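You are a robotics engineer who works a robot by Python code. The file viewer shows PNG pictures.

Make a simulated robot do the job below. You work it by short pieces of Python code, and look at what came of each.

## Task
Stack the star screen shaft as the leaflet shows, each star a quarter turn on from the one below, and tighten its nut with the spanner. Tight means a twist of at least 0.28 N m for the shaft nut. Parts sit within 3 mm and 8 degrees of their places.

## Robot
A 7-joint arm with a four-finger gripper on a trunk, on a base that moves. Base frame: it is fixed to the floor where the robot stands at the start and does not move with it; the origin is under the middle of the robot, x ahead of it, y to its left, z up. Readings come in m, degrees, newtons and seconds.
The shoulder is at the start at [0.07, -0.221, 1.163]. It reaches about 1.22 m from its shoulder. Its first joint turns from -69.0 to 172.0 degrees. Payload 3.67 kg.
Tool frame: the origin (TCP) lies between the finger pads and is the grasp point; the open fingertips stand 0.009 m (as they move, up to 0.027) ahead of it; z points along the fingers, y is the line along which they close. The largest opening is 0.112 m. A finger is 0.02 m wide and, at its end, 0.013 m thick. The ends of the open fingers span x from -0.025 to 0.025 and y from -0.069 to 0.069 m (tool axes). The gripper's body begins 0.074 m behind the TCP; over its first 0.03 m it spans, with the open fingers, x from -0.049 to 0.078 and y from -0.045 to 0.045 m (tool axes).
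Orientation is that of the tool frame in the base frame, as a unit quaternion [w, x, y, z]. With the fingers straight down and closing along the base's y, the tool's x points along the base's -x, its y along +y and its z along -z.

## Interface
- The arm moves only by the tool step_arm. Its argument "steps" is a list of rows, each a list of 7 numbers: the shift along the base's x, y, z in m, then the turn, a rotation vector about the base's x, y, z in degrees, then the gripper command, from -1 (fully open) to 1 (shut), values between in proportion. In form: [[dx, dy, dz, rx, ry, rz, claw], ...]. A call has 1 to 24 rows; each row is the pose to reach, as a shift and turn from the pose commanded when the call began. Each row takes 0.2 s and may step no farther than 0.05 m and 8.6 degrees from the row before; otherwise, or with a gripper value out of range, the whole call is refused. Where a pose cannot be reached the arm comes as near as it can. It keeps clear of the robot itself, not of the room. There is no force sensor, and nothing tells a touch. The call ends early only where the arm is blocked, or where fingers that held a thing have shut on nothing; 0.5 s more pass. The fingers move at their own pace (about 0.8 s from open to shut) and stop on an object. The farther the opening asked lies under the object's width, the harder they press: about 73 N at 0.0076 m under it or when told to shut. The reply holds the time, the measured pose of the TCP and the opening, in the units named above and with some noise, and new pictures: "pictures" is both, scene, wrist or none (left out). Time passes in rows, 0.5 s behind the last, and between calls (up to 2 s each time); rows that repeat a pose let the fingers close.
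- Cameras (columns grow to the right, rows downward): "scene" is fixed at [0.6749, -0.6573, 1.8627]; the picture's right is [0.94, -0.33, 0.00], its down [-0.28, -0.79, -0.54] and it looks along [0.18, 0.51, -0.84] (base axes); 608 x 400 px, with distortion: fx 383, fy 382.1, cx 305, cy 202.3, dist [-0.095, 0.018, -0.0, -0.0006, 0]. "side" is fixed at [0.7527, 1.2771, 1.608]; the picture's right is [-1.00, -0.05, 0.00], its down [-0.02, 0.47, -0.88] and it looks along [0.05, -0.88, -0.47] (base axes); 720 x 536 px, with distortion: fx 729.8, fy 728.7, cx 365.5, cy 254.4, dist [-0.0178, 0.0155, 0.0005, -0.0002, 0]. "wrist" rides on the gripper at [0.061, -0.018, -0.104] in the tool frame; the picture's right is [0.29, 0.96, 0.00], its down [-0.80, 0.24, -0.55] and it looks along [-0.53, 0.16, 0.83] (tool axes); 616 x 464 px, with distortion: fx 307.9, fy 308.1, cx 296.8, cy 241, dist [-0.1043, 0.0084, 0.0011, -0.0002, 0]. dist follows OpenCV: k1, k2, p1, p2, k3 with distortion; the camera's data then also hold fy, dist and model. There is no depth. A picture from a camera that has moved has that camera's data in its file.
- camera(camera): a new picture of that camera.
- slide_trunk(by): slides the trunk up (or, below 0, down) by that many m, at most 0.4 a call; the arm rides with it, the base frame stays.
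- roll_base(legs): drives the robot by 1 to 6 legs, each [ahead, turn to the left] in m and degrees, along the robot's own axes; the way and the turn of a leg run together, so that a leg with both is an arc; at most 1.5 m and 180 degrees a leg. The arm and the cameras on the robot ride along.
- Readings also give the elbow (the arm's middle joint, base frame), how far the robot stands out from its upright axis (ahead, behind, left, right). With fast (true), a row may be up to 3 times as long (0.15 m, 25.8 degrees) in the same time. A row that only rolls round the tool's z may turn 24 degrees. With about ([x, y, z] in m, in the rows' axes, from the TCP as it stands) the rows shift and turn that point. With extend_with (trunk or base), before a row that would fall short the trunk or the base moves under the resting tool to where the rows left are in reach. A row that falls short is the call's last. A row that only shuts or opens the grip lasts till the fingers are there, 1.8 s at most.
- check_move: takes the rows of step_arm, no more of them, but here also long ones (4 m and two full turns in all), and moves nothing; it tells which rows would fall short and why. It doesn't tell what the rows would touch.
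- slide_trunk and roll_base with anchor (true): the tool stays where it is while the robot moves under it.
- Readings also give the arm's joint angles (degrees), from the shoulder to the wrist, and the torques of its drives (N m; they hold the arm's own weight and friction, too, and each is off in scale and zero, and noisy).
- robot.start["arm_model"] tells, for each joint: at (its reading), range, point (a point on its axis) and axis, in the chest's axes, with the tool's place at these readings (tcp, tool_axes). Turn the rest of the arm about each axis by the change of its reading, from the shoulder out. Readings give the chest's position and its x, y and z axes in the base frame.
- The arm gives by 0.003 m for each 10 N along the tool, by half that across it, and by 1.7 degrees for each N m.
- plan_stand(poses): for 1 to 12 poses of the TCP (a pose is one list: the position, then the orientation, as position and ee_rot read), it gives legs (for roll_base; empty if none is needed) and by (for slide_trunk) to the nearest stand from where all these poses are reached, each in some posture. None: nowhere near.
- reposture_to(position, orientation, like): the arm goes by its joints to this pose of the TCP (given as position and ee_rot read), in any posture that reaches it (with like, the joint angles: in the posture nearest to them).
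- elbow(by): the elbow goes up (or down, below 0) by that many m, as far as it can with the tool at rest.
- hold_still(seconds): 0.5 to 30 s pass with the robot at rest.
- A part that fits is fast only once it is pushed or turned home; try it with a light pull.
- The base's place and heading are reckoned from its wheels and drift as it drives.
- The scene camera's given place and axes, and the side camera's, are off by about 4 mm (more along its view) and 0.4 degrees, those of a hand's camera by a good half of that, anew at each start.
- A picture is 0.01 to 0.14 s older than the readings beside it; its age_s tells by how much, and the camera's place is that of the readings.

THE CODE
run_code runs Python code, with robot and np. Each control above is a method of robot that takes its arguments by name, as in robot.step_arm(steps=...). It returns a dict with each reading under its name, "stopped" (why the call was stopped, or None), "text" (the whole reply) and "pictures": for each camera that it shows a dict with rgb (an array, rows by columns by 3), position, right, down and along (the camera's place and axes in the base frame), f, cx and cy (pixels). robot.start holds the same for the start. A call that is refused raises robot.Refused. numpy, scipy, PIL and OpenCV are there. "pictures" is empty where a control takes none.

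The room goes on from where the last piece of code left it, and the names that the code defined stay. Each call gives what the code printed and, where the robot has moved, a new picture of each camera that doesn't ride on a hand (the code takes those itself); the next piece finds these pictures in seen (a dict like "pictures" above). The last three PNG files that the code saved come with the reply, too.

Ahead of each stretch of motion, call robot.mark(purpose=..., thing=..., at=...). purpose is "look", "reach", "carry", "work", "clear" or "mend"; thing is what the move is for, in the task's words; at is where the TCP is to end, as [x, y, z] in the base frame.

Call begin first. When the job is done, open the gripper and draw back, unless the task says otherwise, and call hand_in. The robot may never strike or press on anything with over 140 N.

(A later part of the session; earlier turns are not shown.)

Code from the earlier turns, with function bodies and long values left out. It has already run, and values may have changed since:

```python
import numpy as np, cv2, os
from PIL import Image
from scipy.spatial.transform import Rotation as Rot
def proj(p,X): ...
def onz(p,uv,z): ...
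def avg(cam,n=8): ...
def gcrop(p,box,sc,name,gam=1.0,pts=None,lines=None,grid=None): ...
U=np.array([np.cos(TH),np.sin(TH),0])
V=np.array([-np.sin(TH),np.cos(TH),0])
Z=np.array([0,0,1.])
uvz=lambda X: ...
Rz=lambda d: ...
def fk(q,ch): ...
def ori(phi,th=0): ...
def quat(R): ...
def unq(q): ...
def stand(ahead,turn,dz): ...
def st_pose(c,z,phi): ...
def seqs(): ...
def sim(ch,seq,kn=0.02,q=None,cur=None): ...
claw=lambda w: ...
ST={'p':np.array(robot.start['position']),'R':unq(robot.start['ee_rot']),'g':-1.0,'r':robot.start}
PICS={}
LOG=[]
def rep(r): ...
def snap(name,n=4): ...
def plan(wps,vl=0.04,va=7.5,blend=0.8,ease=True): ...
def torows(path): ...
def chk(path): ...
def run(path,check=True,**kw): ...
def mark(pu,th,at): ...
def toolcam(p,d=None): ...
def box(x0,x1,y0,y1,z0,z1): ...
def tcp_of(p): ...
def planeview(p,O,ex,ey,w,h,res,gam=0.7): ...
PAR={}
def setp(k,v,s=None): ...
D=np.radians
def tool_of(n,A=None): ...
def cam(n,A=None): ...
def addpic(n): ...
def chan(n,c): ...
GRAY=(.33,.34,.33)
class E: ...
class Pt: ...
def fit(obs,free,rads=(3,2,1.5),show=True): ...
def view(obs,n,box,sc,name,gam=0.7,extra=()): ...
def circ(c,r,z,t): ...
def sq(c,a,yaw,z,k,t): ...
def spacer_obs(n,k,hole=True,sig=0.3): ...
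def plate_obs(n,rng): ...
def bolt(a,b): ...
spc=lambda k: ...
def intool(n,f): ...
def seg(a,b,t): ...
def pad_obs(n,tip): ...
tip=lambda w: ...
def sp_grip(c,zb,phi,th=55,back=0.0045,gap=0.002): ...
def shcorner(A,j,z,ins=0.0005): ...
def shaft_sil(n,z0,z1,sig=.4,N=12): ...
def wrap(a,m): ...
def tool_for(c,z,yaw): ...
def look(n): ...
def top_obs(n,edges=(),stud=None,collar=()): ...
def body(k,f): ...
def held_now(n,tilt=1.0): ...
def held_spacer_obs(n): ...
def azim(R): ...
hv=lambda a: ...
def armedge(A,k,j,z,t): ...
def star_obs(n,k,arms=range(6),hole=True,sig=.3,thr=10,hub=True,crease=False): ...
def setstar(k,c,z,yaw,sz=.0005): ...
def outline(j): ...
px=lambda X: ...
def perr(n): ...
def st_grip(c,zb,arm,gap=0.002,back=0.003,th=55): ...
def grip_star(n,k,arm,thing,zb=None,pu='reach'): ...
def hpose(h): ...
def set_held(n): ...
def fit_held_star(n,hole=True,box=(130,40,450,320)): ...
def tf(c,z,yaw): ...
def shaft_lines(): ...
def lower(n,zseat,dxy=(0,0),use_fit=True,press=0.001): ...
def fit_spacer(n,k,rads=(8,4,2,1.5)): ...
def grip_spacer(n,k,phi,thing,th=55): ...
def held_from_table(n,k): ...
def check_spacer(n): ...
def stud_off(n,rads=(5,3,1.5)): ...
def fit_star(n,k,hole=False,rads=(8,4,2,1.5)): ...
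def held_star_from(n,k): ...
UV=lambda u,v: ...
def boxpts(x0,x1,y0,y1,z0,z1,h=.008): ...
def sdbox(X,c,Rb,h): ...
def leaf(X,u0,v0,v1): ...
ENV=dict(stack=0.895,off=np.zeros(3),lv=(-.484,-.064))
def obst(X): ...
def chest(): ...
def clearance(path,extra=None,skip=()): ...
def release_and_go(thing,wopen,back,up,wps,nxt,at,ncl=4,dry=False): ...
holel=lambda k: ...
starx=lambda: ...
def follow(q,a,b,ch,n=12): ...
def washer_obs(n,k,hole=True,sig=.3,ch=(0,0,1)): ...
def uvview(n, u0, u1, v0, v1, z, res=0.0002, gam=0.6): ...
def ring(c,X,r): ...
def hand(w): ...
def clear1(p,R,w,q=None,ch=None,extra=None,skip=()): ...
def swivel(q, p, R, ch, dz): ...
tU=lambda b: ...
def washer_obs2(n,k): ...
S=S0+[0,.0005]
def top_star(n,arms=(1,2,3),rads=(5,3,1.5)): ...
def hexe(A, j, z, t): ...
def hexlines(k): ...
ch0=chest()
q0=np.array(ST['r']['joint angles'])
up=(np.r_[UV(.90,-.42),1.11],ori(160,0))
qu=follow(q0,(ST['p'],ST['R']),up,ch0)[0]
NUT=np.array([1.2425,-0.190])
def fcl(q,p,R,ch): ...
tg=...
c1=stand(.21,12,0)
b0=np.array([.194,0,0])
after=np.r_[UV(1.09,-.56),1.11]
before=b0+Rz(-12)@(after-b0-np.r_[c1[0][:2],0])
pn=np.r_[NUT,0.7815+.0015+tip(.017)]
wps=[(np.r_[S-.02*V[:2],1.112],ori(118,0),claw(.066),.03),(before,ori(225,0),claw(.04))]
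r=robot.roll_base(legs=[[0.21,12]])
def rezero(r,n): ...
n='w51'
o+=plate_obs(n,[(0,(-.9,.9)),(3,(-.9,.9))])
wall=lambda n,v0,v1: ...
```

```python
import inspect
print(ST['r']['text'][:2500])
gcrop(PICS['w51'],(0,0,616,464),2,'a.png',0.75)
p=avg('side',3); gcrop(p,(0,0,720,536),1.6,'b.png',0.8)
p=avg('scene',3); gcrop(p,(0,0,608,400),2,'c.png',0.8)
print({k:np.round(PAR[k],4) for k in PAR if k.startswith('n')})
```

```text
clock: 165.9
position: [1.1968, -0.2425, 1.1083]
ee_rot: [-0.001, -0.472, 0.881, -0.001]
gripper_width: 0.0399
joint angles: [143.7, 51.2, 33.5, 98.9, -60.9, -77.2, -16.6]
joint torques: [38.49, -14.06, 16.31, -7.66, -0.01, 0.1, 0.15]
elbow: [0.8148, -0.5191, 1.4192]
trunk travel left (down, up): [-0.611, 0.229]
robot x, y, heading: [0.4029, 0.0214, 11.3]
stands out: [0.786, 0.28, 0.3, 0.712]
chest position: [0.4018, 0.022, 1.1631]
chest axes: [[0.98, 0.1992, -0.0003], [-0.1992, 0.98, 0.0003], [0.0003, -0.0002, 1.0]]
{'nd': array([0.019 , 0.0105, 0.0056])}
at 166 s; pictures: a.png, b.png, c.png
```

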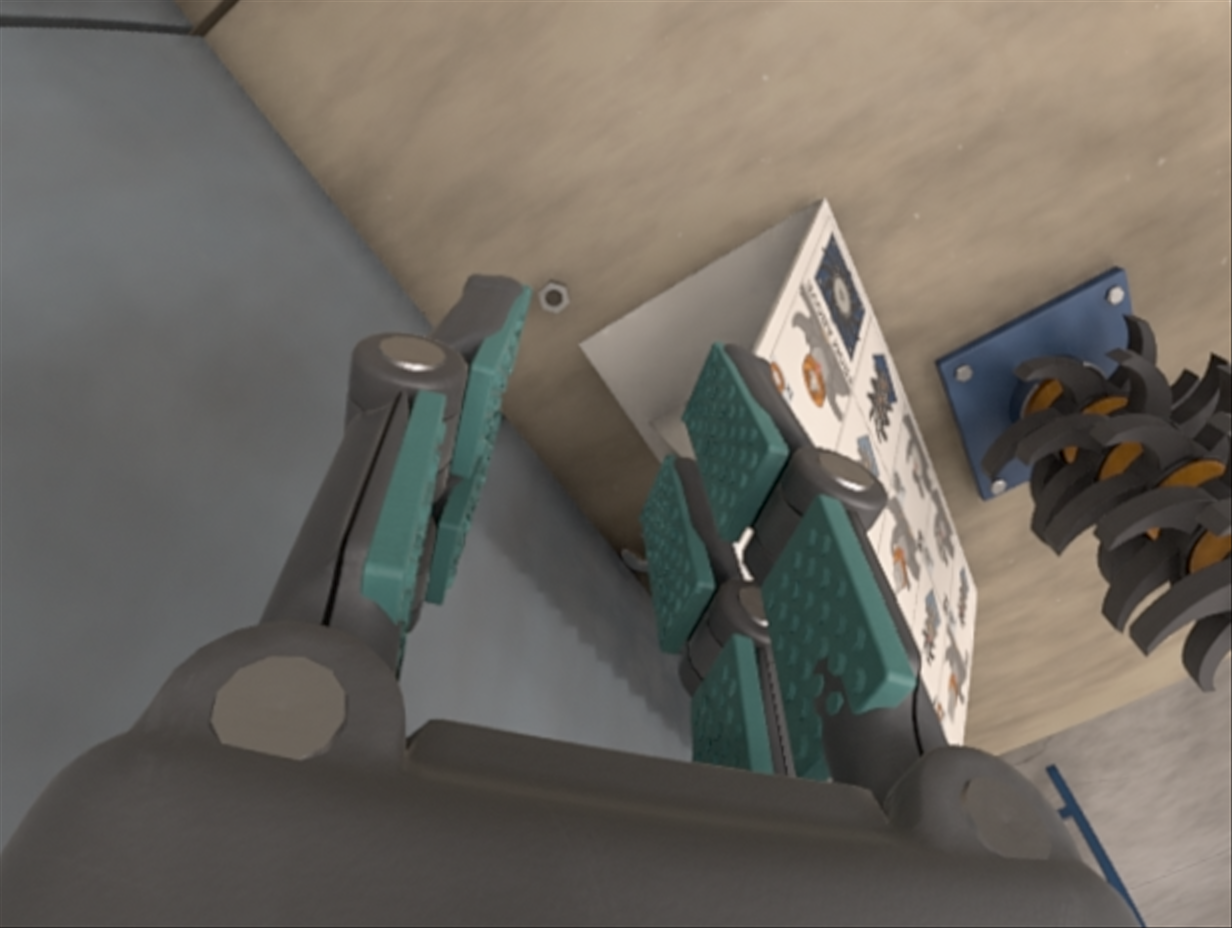

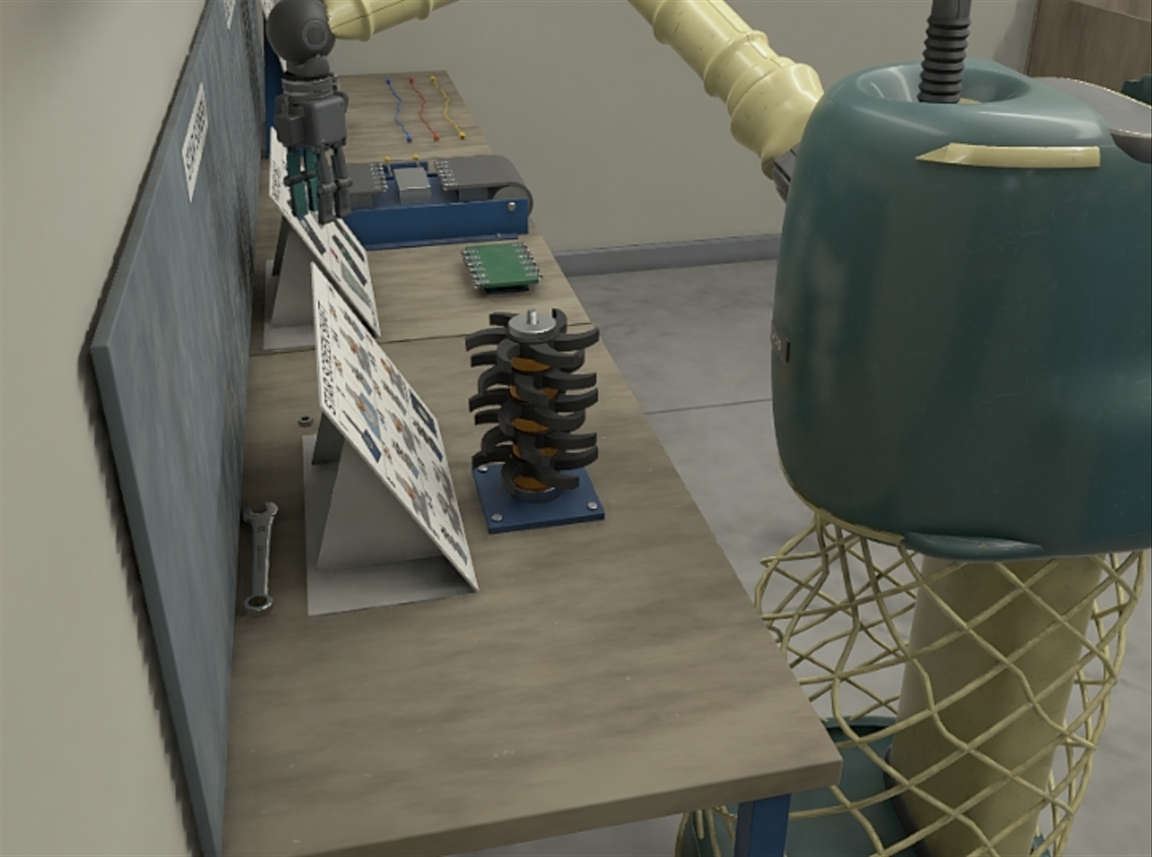

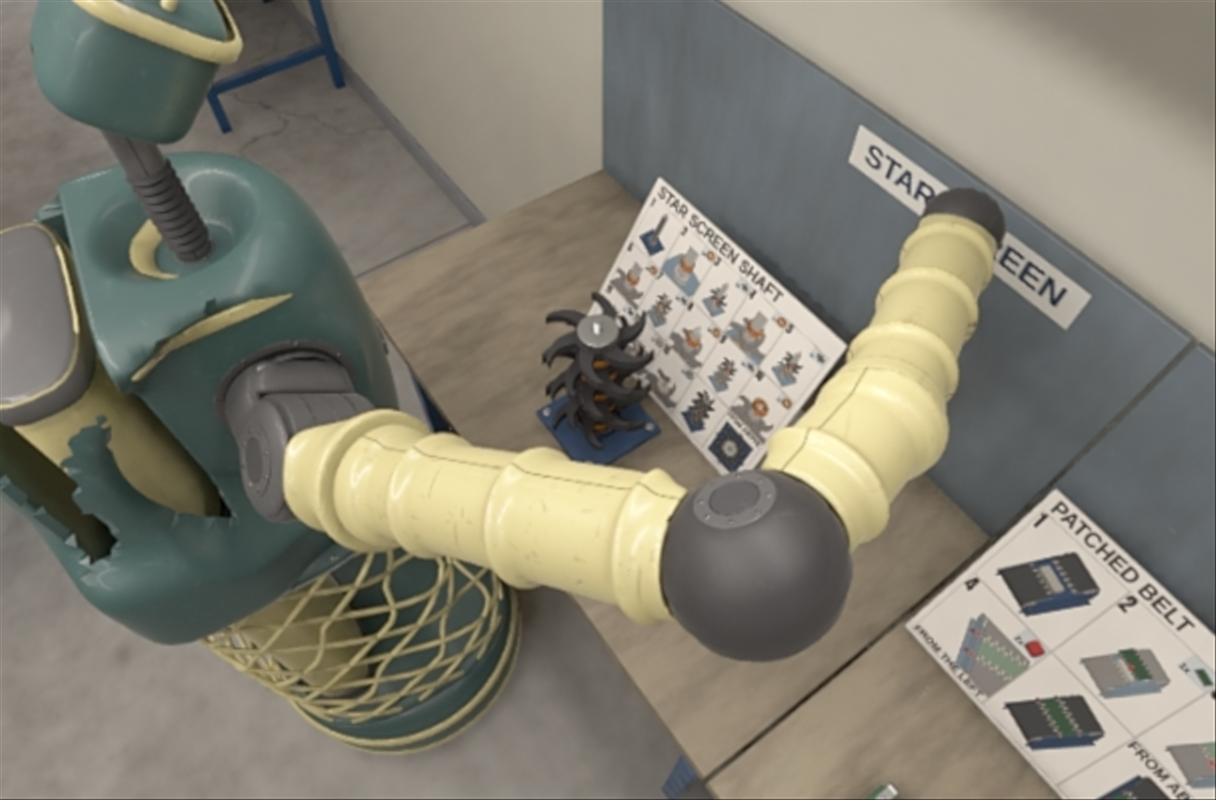

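```python
n='w51'; P,R=tool_of(n); c=cam(n); w=.04
im=planeview(c,P+R@np.array([-.04,w/2,.04]),R[:,0],-R[:,2],.08,.08,.0001).copy()
for x in(-.025,-.005,.005,.025): cv2.line(im,(int((x+.04)/1e-4),0),(int((x+.04)/1e-4),800),(255,255,0),1)
cv2.line(im,(0,int((.04-tip(w))/1e-4)),(800,int((.04-tip(w))/1e-4)),(255,255,0),1)
Image.fromarray(im).save('a.png')
setp('nu',[1.2430,-0.1898,.7815,D(28.5),0,0],[.003,.003,1e-5,.2,1e-5,1e-5])
view([],n,(256,128,296,168),20,'b.png',extra=hexlines('nu'));
print(PAR['c_w51'],ENV, robot.start['arm_model'])
```

```text
[ 0.002   0.0032 -0.0002  0.0004 -0.0001  0.0032] {'stack': 1.023, 'off': array([0., 0., 0.]), 'lv': (-0.485, -0.065)} {'at': [166.13, -6.63, 51.56, 99.41, -7.38, -66.96, 54.45], 'range': [[-66.0, 170.0], [-23.0, 147.0], [-147.0, 147.0], [2.0, 144.0], [-164.0, 164.0], [-115.0, 115.0], [-172.0, 172.0]], 'point': [[0.0699, -0.1361, 0.0001], [0.0699, -0.2214, 0.0001], [0.107, -0.2034, 0.1506], [0.2149, -0.1329, 0.4929], [0.3092, -0.0091, 0.4662], [0.4838, 0.2353, 0.3385], [0.4838, 0.2353, 0.2835]], 'axis': [[0.0, -1.0, 0.0001], [0.9709, 0.0, -0.2396], [0.238, 0.1155, 0.9644], [-0.7777, 0.6175, 0.118], [0.5351, 0.7487, -0.3913], [0.8136, -0.5814, 0.0002], [0.0002, -0.0001, -1.0]], 'slides': [False, False, False, False, False, False, False], 'tcp': [0.4839, 0.2353, 0.117], 'tool_axes': [[-1.0, 0.0, -0.0002], [0.0, 1.0, -0.0001], [0.0002, -0.0001, -1.0]]}
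at 166 s; pictures: a.png, b.png
```

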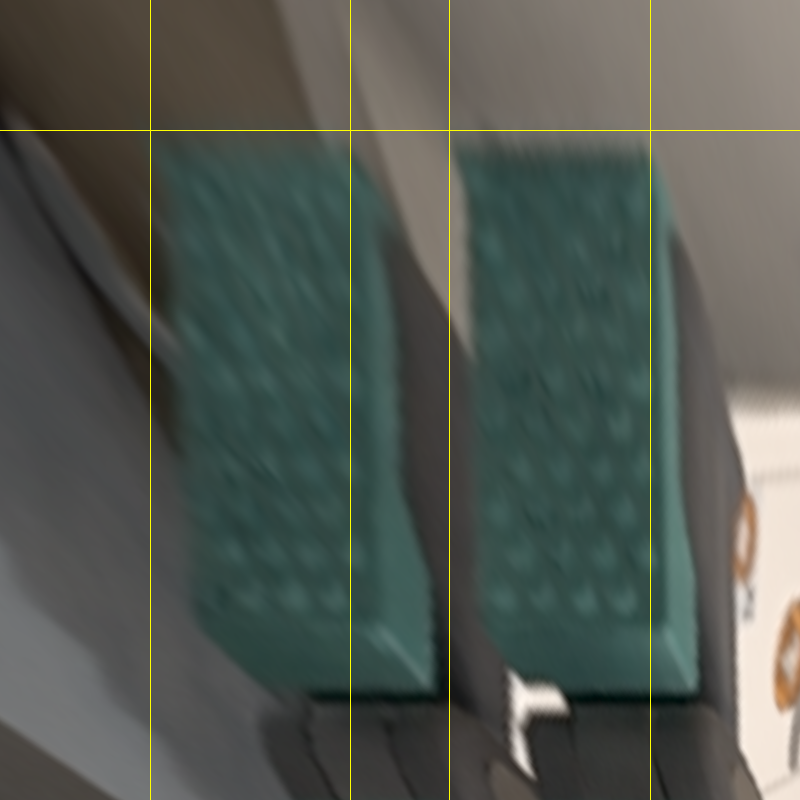

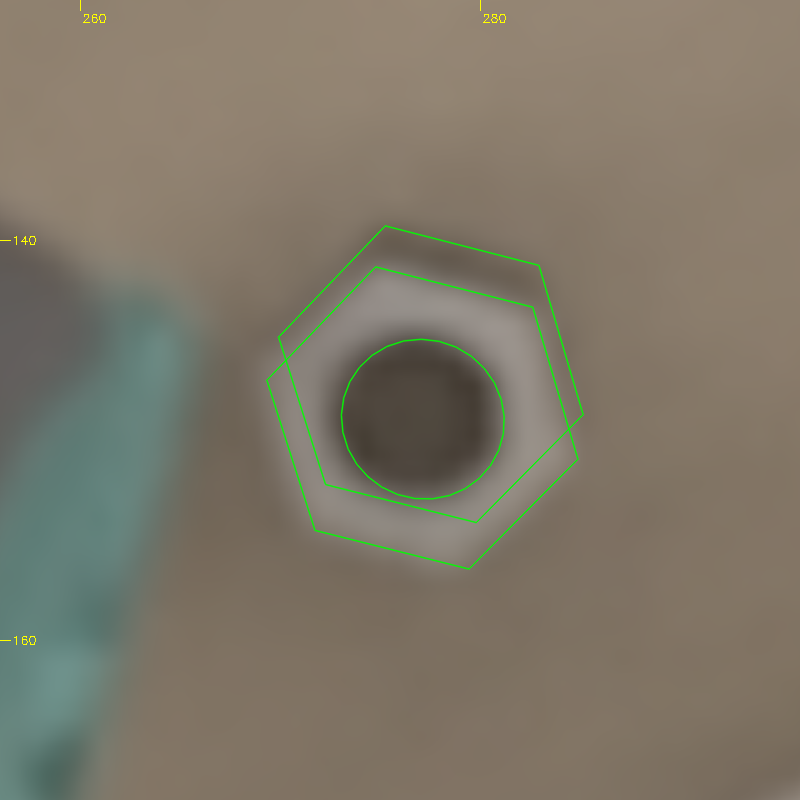

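```python
DR=dict(d=PAR['c_w51'][:3].copy()*[1,1,0],yaw=float(PAR['c_w51'][5]),ref=tcp_of(PICS['w51'])[0].copy())
def drift(P): return DR['d']+DR['yaw']*np.cross(Z,P-DR['ref'])
def addpic(n): setp('c_'+n,np.r_[drift(tcp_of(PICS[n])[0]),0,0,DR['yaw']],[.0003]*3+[D(.05)]*3)
ENV['off']=-DR['d']; ENV['stack']=1.023
def nut_top_obs(n,k,sides=range(6),sign=-1,bore=True,thr=3):
    o=[E(n,body(k,lambda A,t,j=j:hexe(A,j,A['nd'][1],t)),np.linspace(.2,.8,5),(-.5,0,1),sign,thr) for j in sides]
    if bore: o.append(E(n,body(k,lambda A,t:circ([0,0],A['nd'][2],A['nd'][1],t)),np.linspace(0,6.1,24),GRAY,1,5))
    return o
o=nut_top_obs('w51','nu'); setp('nd',PAR['nd'],[.0005,1e-5,.0005]); fit(o,['nu','nd'],rads=(1.5,1.2)); print(np.degrees(PAR['nu'][3]))
view(o,'w51',(256,128,296,168),20,'b.png');
NR=PAR['nu'][:3]-DR['d']; ph=np.degrees(PAR['nu'][3])+270
hov=NR+[0,0,.027+.035]-.014*V
path=plan([(NR+[0,0,.15]-.035*V-.008*U,ori(ph),claw(.04)),(hov,ori(ph),claw(.04),.03)],va=8.3)
print(len(path),chk(path)); clearance(path); 
p2=path+[(NR+[0,0,z],ori(ph),claw(.04)) for z in(.045,.028)]; clearance(p2)
```

```text
rms 0.29 63
  nu [1243.43, -190.12, 781.5, 444.42, -0.0, -0.0] +- [0.08, 0.08, 0.01, 32.82, 0.01, 0.01]
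  nd [19.06, 10.5, 5.87] +- [0.15, 0.01, 0.08]
25.46366488964749
12 every row is in reach
{'leaf': (0.0255, 'body', 8), 'nb': (0.1505, 'camera', 7), 'wall': (0.0362, 'camera', 11), 'shaft': (0.3314, 'link', 2), 'stack': (0.2731, 'link', 3)} [116.  48.  39.  94. -72. -59. -71.]
{'leaf': (0.0106, 'wrist', 12), 'nb': (0.1505, 'camera', 7), 'wall': (0.0362, 'camera', 11), 'shaft': (0.3207, 'forearm', 13), 'stack': (0.2631, 'forearm', 13)} [114.  46.  39.  93. -73. -56. -69.]
at 166 s; pictures: scene, side, b.png
```

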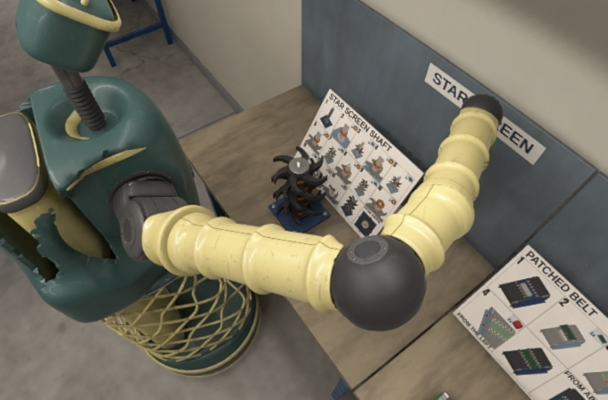

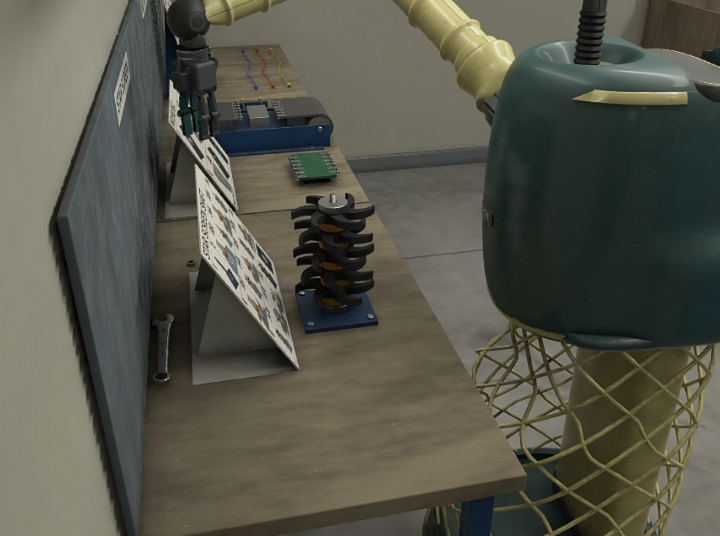

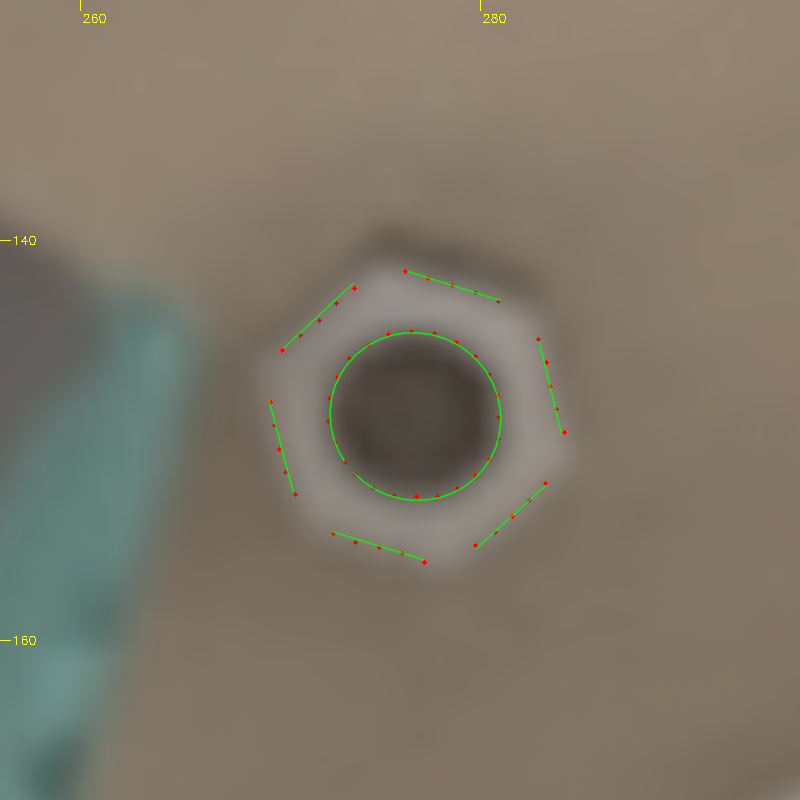

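```python
ph=296
path=plan([(NR+[0,0,.15]-.035*V-.008*U,ori(ph),claw(.04)),(hov,ori(ph),claw(.04),.03)],va=8.3)
mark('reach','shaft nut',NR+[0,0,.028]); r=run(path); look('w52')
p=avg('side',3); gcrop(p,(130,100,310,320),5,'b.png',0.8)
p=avg('scene',3); gcrop(p,(360,110,520,250),6,'c.png',0.8);
```

```text
t 169.3 stop None p [1.2436, -0.2067, 0.8422] err mm [-1.7  0.  -1.3] deg [-0.06 -0.1  -0.27] w 0.0399 
  q [116.8, 47.6, 38.2, 94.1, -72.0, -58.9, -71.0] tq [48.39, -6.99, 15.56, -4.73, 0.01, -0.02, 0.14] chest [0.4017, 0.0216, 1.1629]
cam-derived err [-2.6  2.2  0.3] [-0.08 -0.09 -0.19]
at 169 s; pictures: scene, side, a.png, b.png, c.png
```

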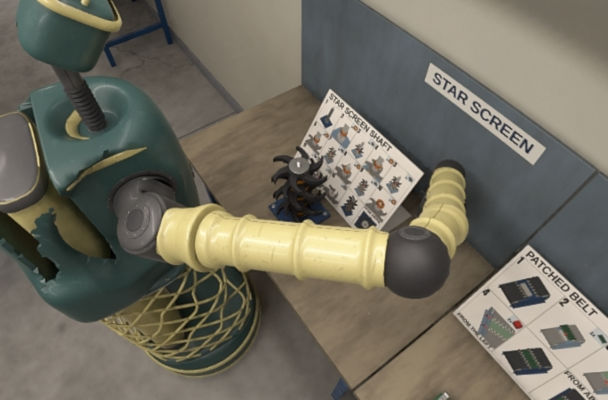

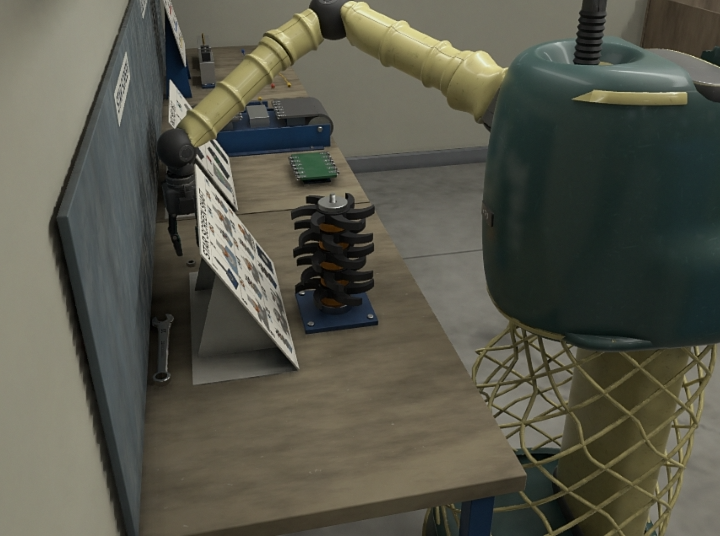

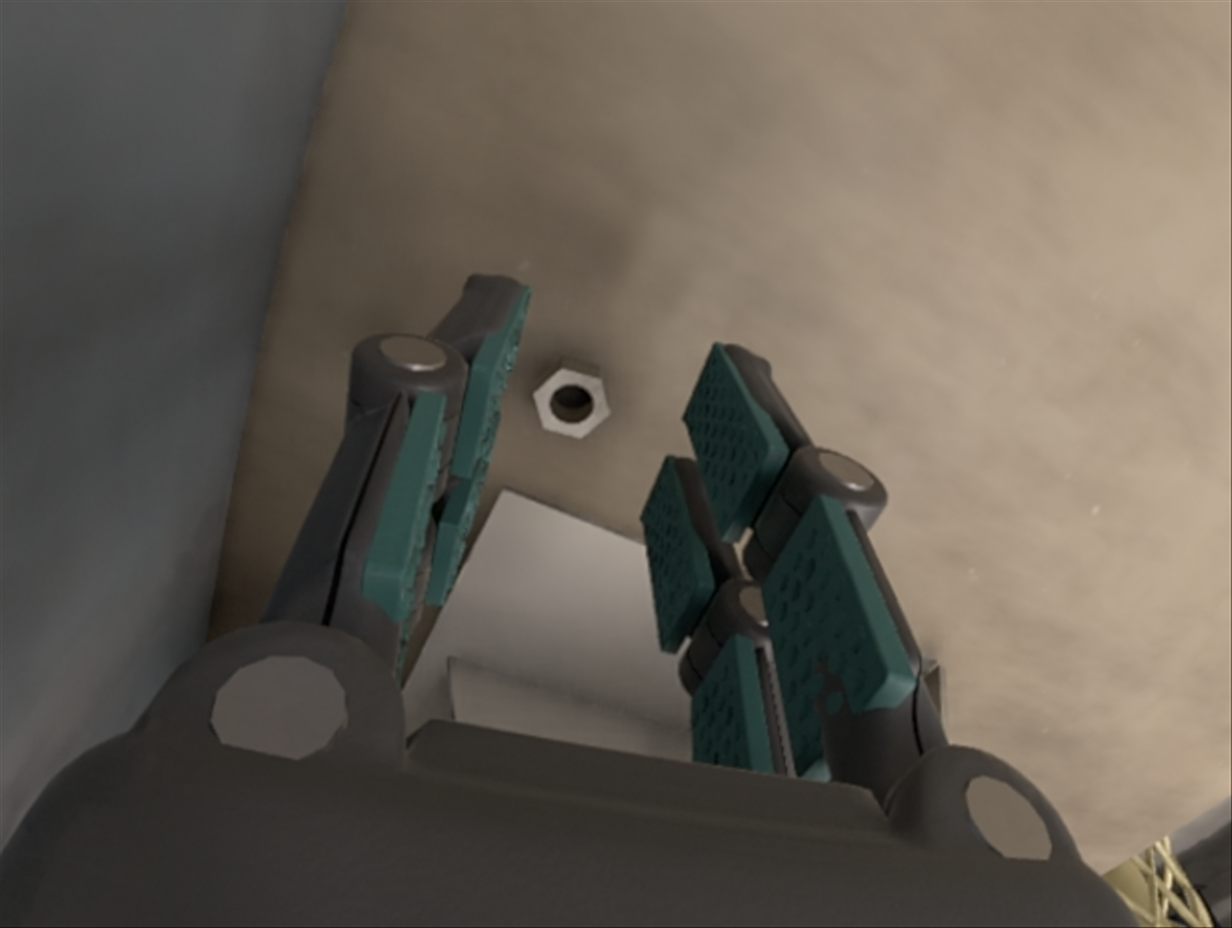

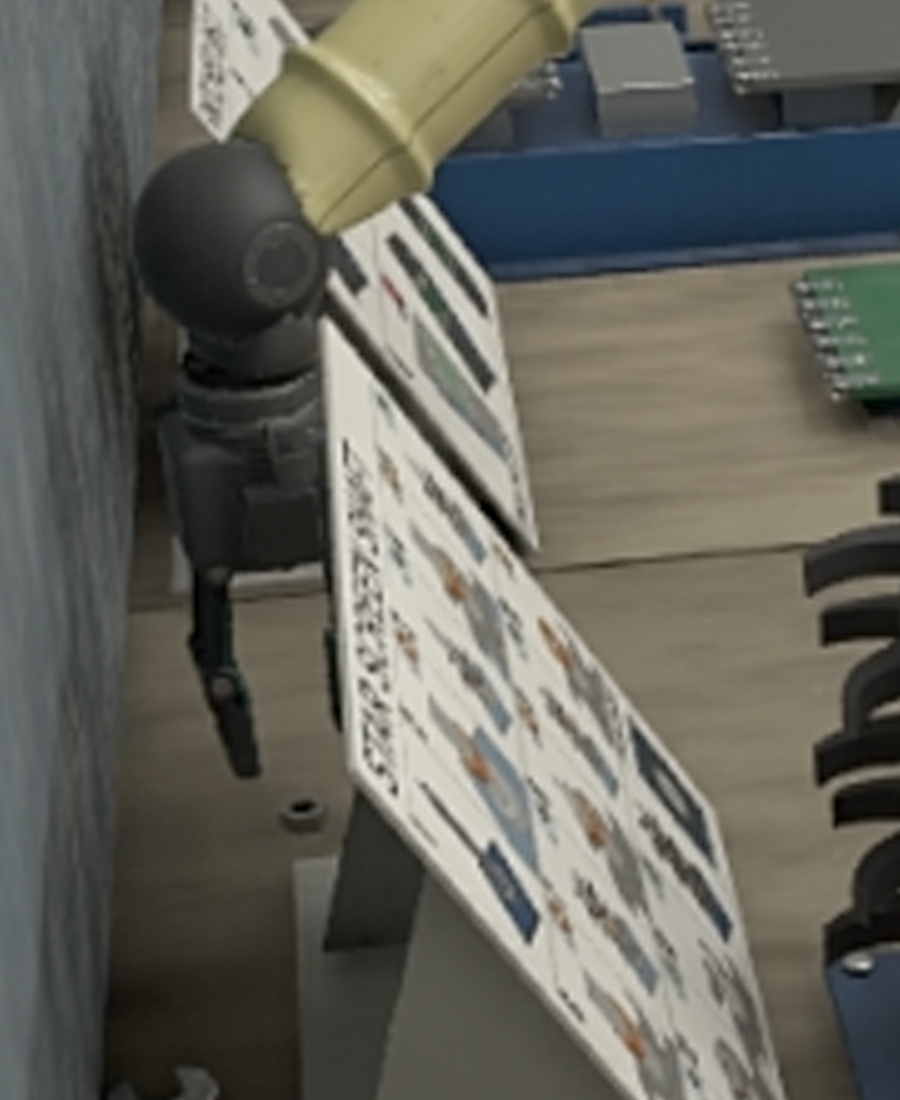

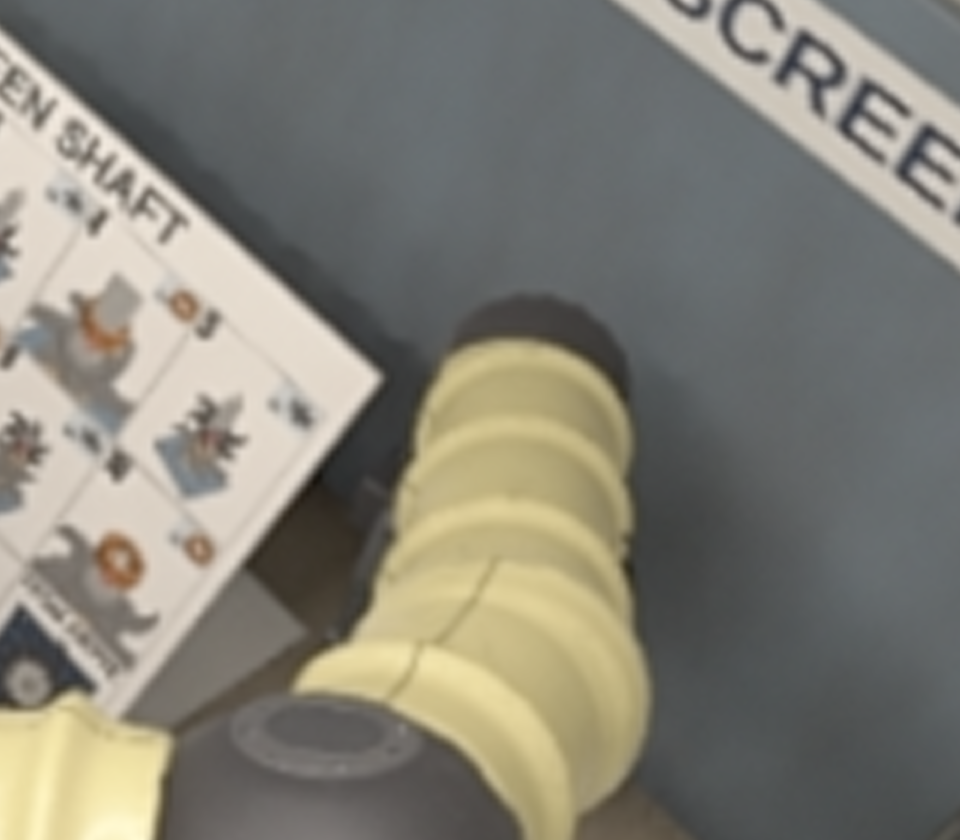

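```python
o=nut_top_obs('w52','nu'); 
for e in o: e.ch=GRAY
setp('nu',PAR['nu'],[.003,.003,1e-5,.2,1e-5,1e-5]); fit(o,['nu','nd'],rads=(4,2,1.2)); print(np.degrees(PAR['nu'][3]))
view(o,'w52',(256,170,316,230),14,'b.png',extra=hexlines('nu')+[body('nu',lambda A,t:circ([0,0],A['nd'][2],0,t))(PAR,np.linspace(0,6.3,30))]); gcrop(PICS['w52'],(256,170,316,230),14,'a.png',.7)
EE,ER=perr('w52'); print(EE, np.degrees(Rot.from_matrix(ER).as_rotvec()))
```

```text
rms 0.36 63
  nu [1242.17, -190.05, 781.5, 451.57, 0.0, -0.0] +- [0.03, 0.04, 0.01, 13.96, 0.01, 0.01]
  nd [19.04, 10.5, 6.04] +- [0.06, 0.01, 0.04]
25.87332703019602
[-0.0007  0.0055  0.0003] [-0.0752 -0.0937 -0.0081]
at 169 s; pictures: b.png, a.png
```

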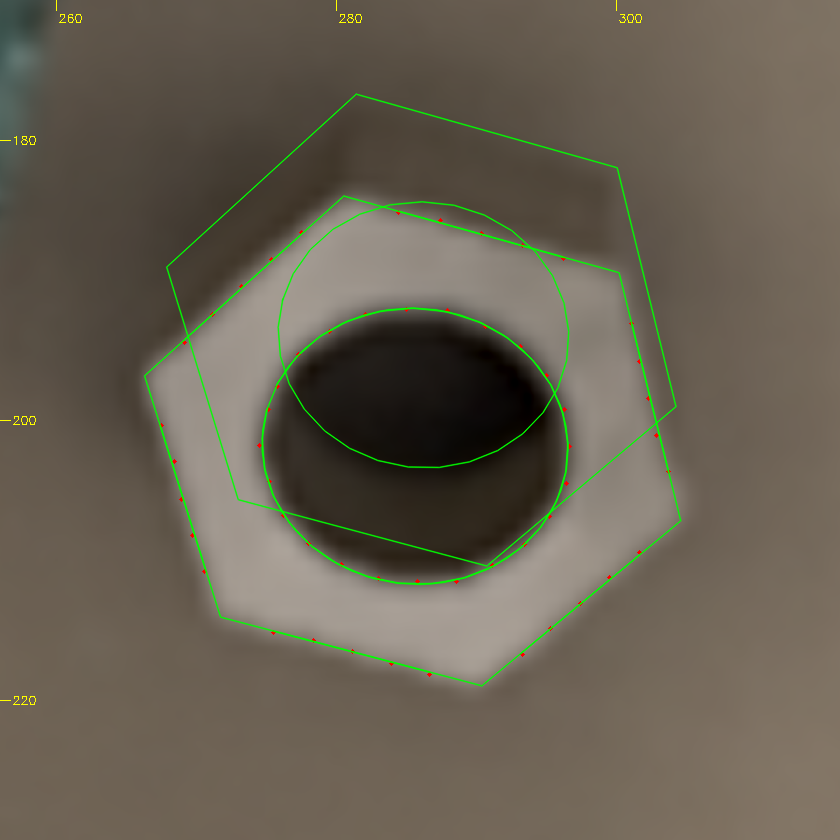

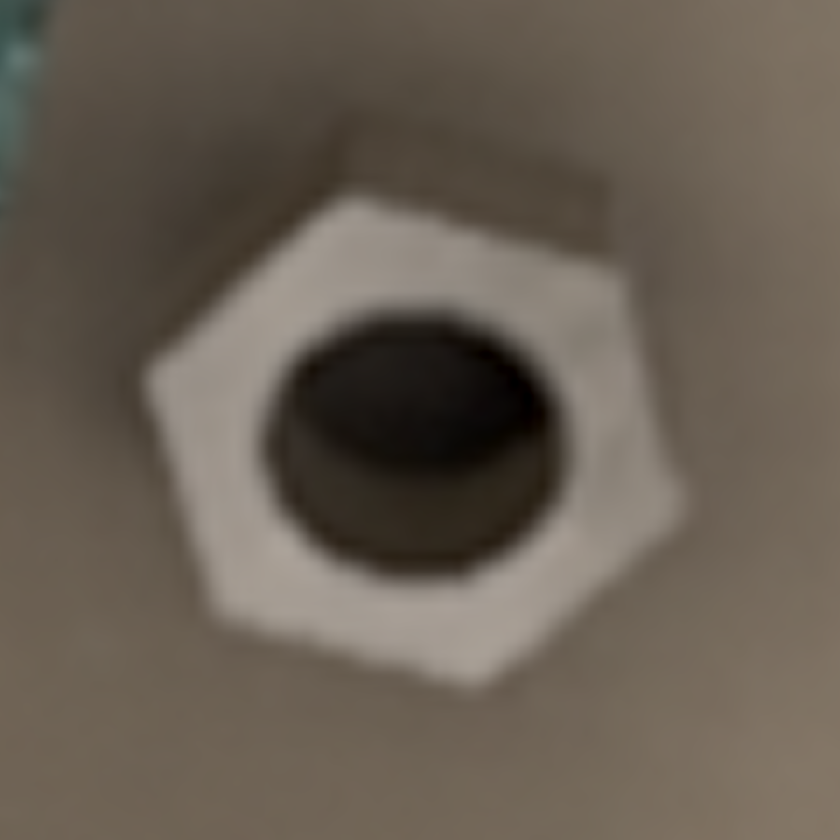

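```python
setp('nd',[.019,.0096,.006],[.0001,.001,.0001])
o=nut_top_obs('w52','nu')
for e in o: e.ch=GRAY
o+= [E('w52',body('nu',lambda A,t:hexe(A,4,0,t)),np.linspace(.2,.8,5),GRAY,1,1.5),E('w52',body('nu',lambda A,t:circ([0,0],A['nd'][2],0,t)),D(np.linspace(50,130,8)),GRAY,1,3)]
fit(o,['nu','nd'],rads=(1.5,1.2)); print(np.degrees(PAR['nu'][3]))
view(o,'w52',(256,170,316,230),14,'b.png');
for w in (.04,.03,.025,.02,.017,.014): print(w,tip(w))
print([ (L['gripper_width']) for L in LOG][-40:])
```

```text
rms 0.49 76
  nu [1241.9, -189.72, 781.5, 453.4, 0.0, 0.0] +- [0.05, 0.05, 0.01, 13.09, 0.01, 0.01]
  nd [19.13, 9.63, 6.09] +- [0.06, 0.15, 0.03]
25.97768420755589
0.04 0.026927046778274403
0.03 0.026947071986253613
0.025 0.02676906669810074
0.02 0.026464229499710192
0.017 0.02621950832749145
0.014 0.025927599573246998
[0.101, 0.1121, 0.0793, 0.0576, 0.0576, 0.0576, 0.0776, 0.112, 0.1013, 0.1013, 0.1013, 0.1118, 0.0796, 0.0578, 0.0578, 0.0578, 0.0779, 0.1112, 0.101, 0.101, 0.101, 0.1118, 0.0795, 0.0575, 0.0575, 0.0575, 0.0806, 0.1113, 0.1013, 0.1013, 0.1013, 0.1121, 0.071, 0.057, 0.057, 0.057, 0.0708, 0.0399, 0.0399, 0.0399]
at 169 s; pictures: b.png
```

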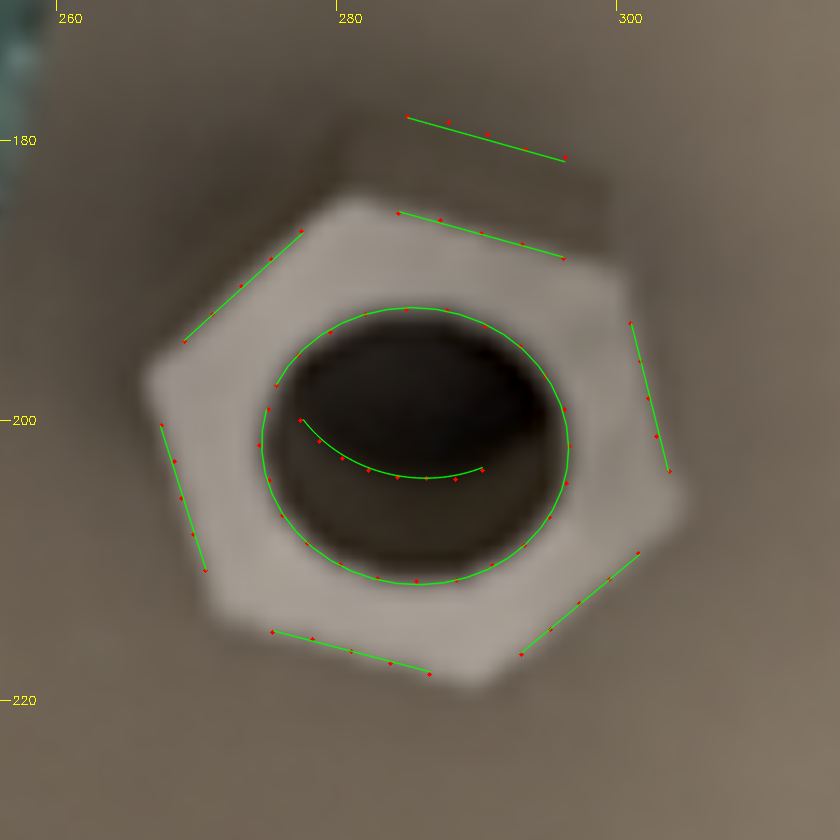

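```python
setp('nd',[.019,.0096,.006],[1e-5]*3)
pg=PAR['nu'][:3]+[0,0,.028]-EE
path=plan([(pg+[0,0,.012],ori(296),claw(.034),.02),(pg,ori(296),claw(.030),.012)])
print(len(path)); clearance(path)
r=run(path); look('w53')
o=nut_top_obs('w53','nu')
for e in o: e.ch=GRAY
setp('nu',PAR['nu'],[.003,.003,.0005,.2,1e-5,1e-5]); fit(o,['nu'],rads=(4,2,1.2)); P,R=tool_of('w53'); print('nut in tool',R.T@(PAR['nu'][:3]-P)*1000,np.degrees(PAR['nu'][3])-azim(R))
view(o,'w53',(230,160,370,290),7,'b.png',extra=hexlines('nu'));
p=avg('scene',3); gcrop(p,(360,110,520,250),6,'c.png',0.8);
```

```text
4
{'leaf': (0.0132, 'wrist', 2), 'nb': (0.179, 'camera', 0), 'wall': (0.0349, 'camera', 2), 'shaft': (0.3222, 'forearm', 3), 'stack': (0.2646, 'forearm', 3)} [114.  46.  38.  93. -73. -56. -70.]
t 170.5 stop None p [1.2402, -0.1945, 0.8079] err mm [-2.4  0.7 -1.3] deg [-0.1   0.06 -0.27] w 0.0319 
  q [113.6, 46.2, 38.4, 93.5, -73.1, -56.3, -69.5] tq [48.34, -5.56, 15.5, -4.78, -0.02, 0.12, 0.08] chest [0.4016, 0.0206, 1.1625]
cam-derived err [-0.2  1.2  0.4] [-0.02 -0.03 -0.27]
rms 0.57 60
  nu [1244.2, -191.4, 782.77, 447.39, 0.0, 0.0] +- [0.09, 0.1, 0.25, 11.18, 0.01, 0.01]
nut in tool [ 0.6062  0.3474 26.8867] 89.72289892785841
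at 171 s; pictures: scene, side, a.png, b.png, c.png
```

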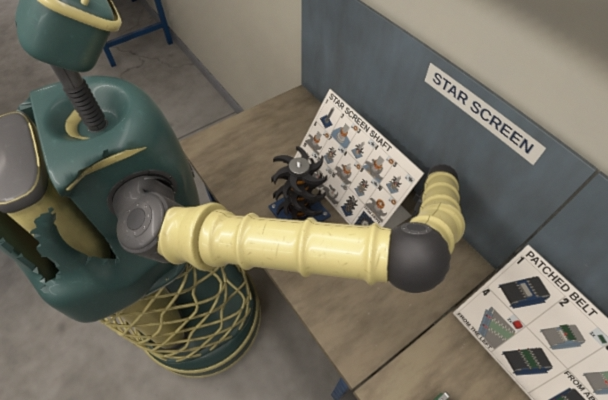

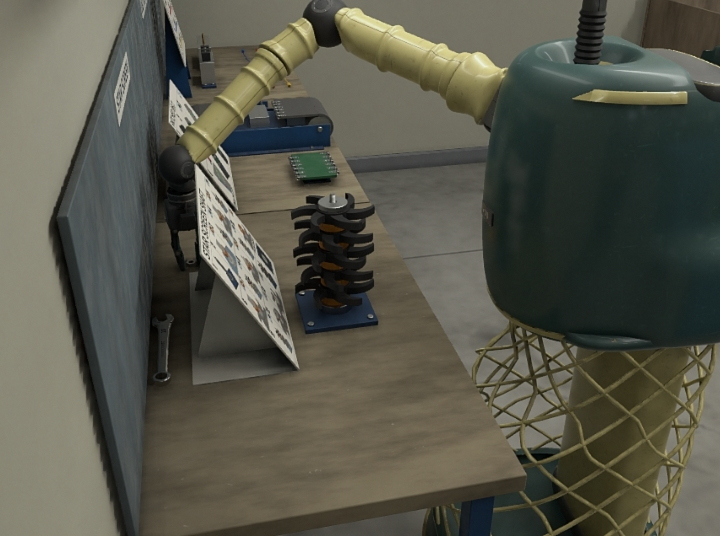

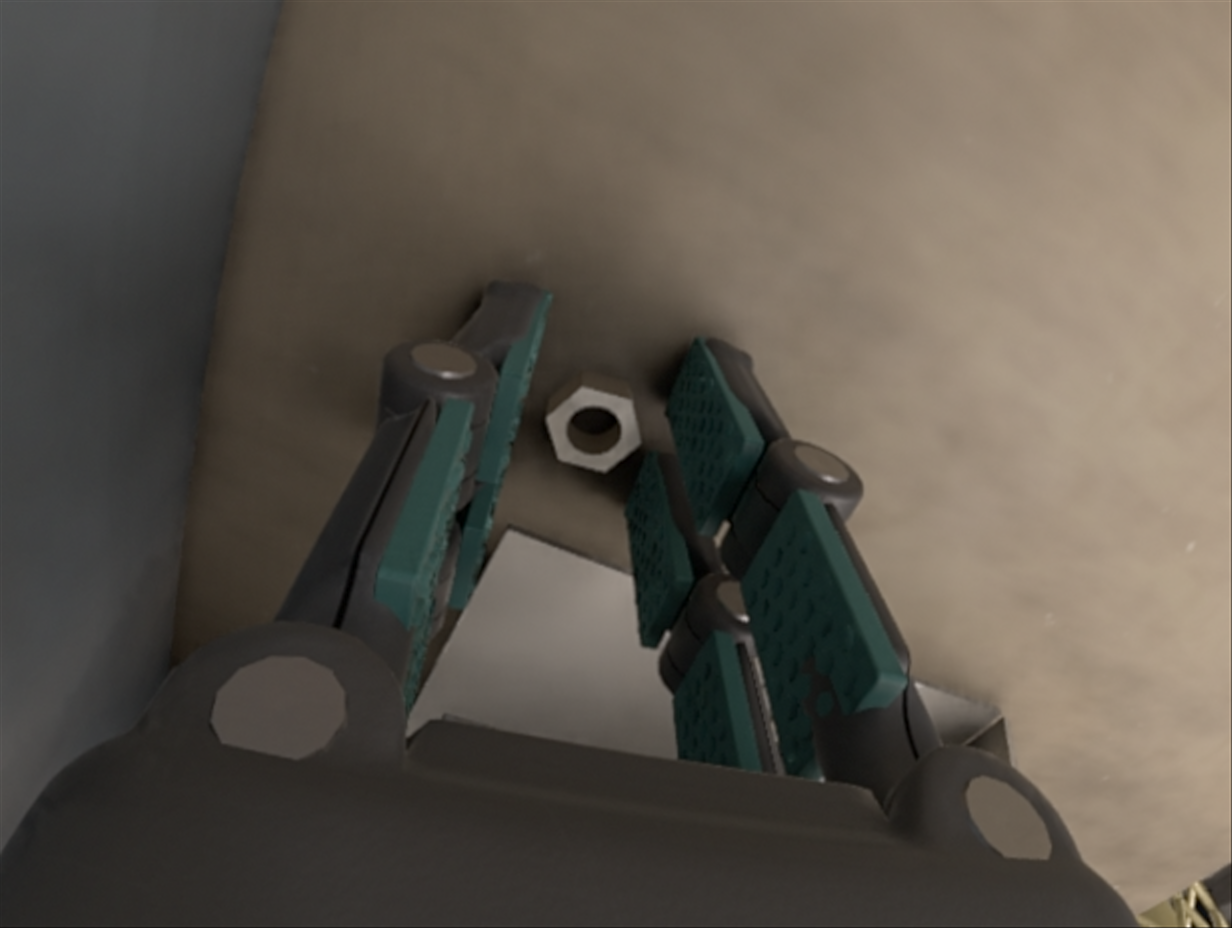

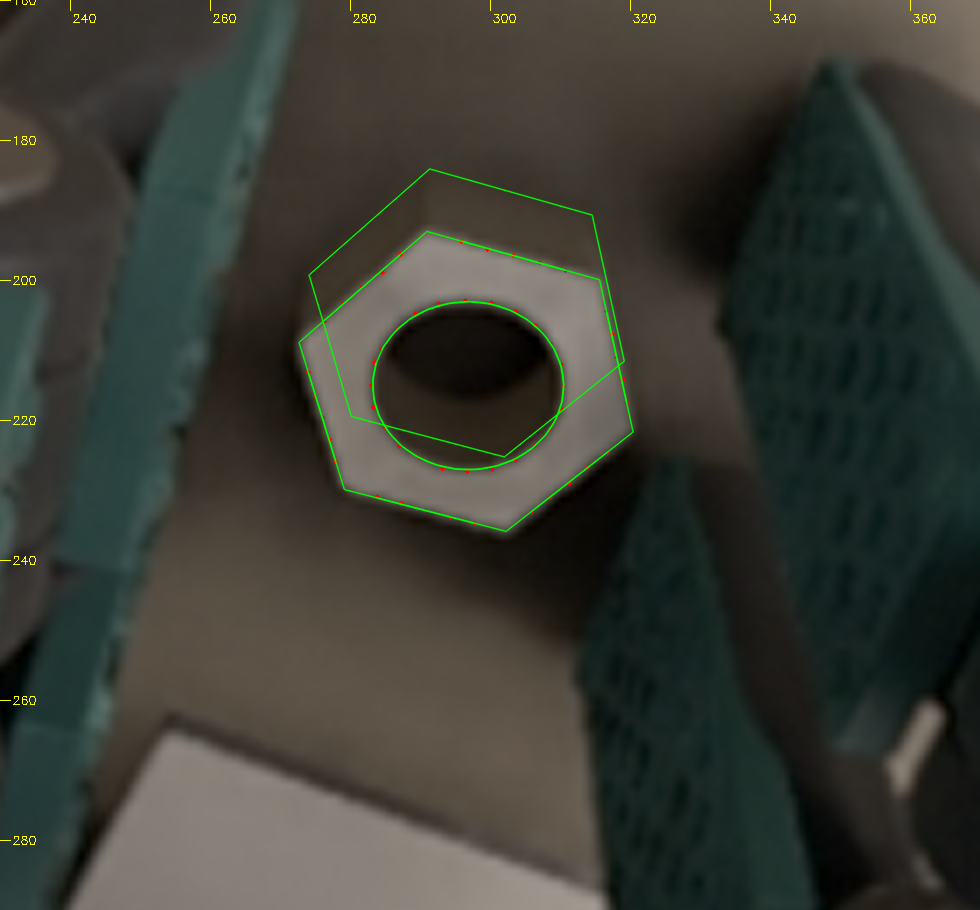

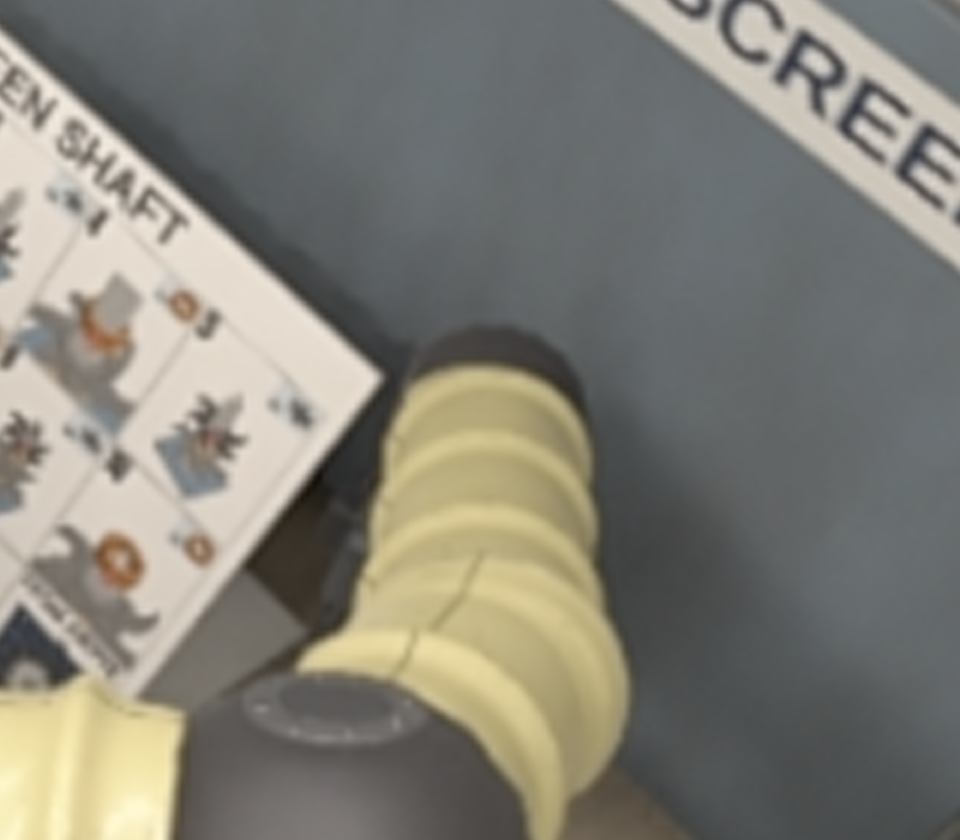

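```python
p0,R0=ST['p'].copy(),ST['R']
r=run([(p0,R0,claw(w)) for w in(.023,.0175,.0122)],False); look('w54')
def nutfit(n,sides=range(6),rads=(4,2,1.2),zs=.0005,tilt=1e-5,extra=(),xy=.003):
    o=nut_top_obs(n,'nu',sides)
    for e in o: e.ch=GRAY
    o+=list(extra)
    setp('nu',PAR['nu'],[xy,xy,zs,.2,tilt,tilt]); fit(o,['nu'],rads=rads); P,R=tool_of(n); print('nut in tool',R.T@(PAR['nu'][:3]-P)*1000,np.degrees(PAR['nu'][3])-azim(R))
    u=proj(cam(n),PAR['nu'][None,:3])[0].astype(int); view(o,n,(u[0]-65,u[1]-60,u[0]+65,u[1]+65),7,'b.png',extra=hexlines('nu')); return o
o=nutfit('w54')
```

```text
t 172.4 stop None p [1.2414, -0.1942, 0.8096] err mm [-1.2  1.   0.4] deg [ 0.16  0.04 -0.27] w 0.016 
  q [113.5, 46.2, 38.5, 93.3, -72.8, -56.4, -69.7] tq [48.54, -5.4, 14.6, -4.08, 0.1, 0.06, 0.01] chest [0.4017, 0.0207, 1.1625]
cam-derived err [-0.4  1.  -0.7] [ 0.11 -0.   -0.31]
rms 0.76 45
  nu [1245.0, -192.01, 782.49, 447.81, 0.0, 0.0] +- [0.14, 0.13, 0.34, 14.82, 0.01, 0.01]
nut in tool [ 1.4539 -0.3835 25.9988] 89.78832573262397
at 172 s; pictures: scene, side, a.png, b.png
```

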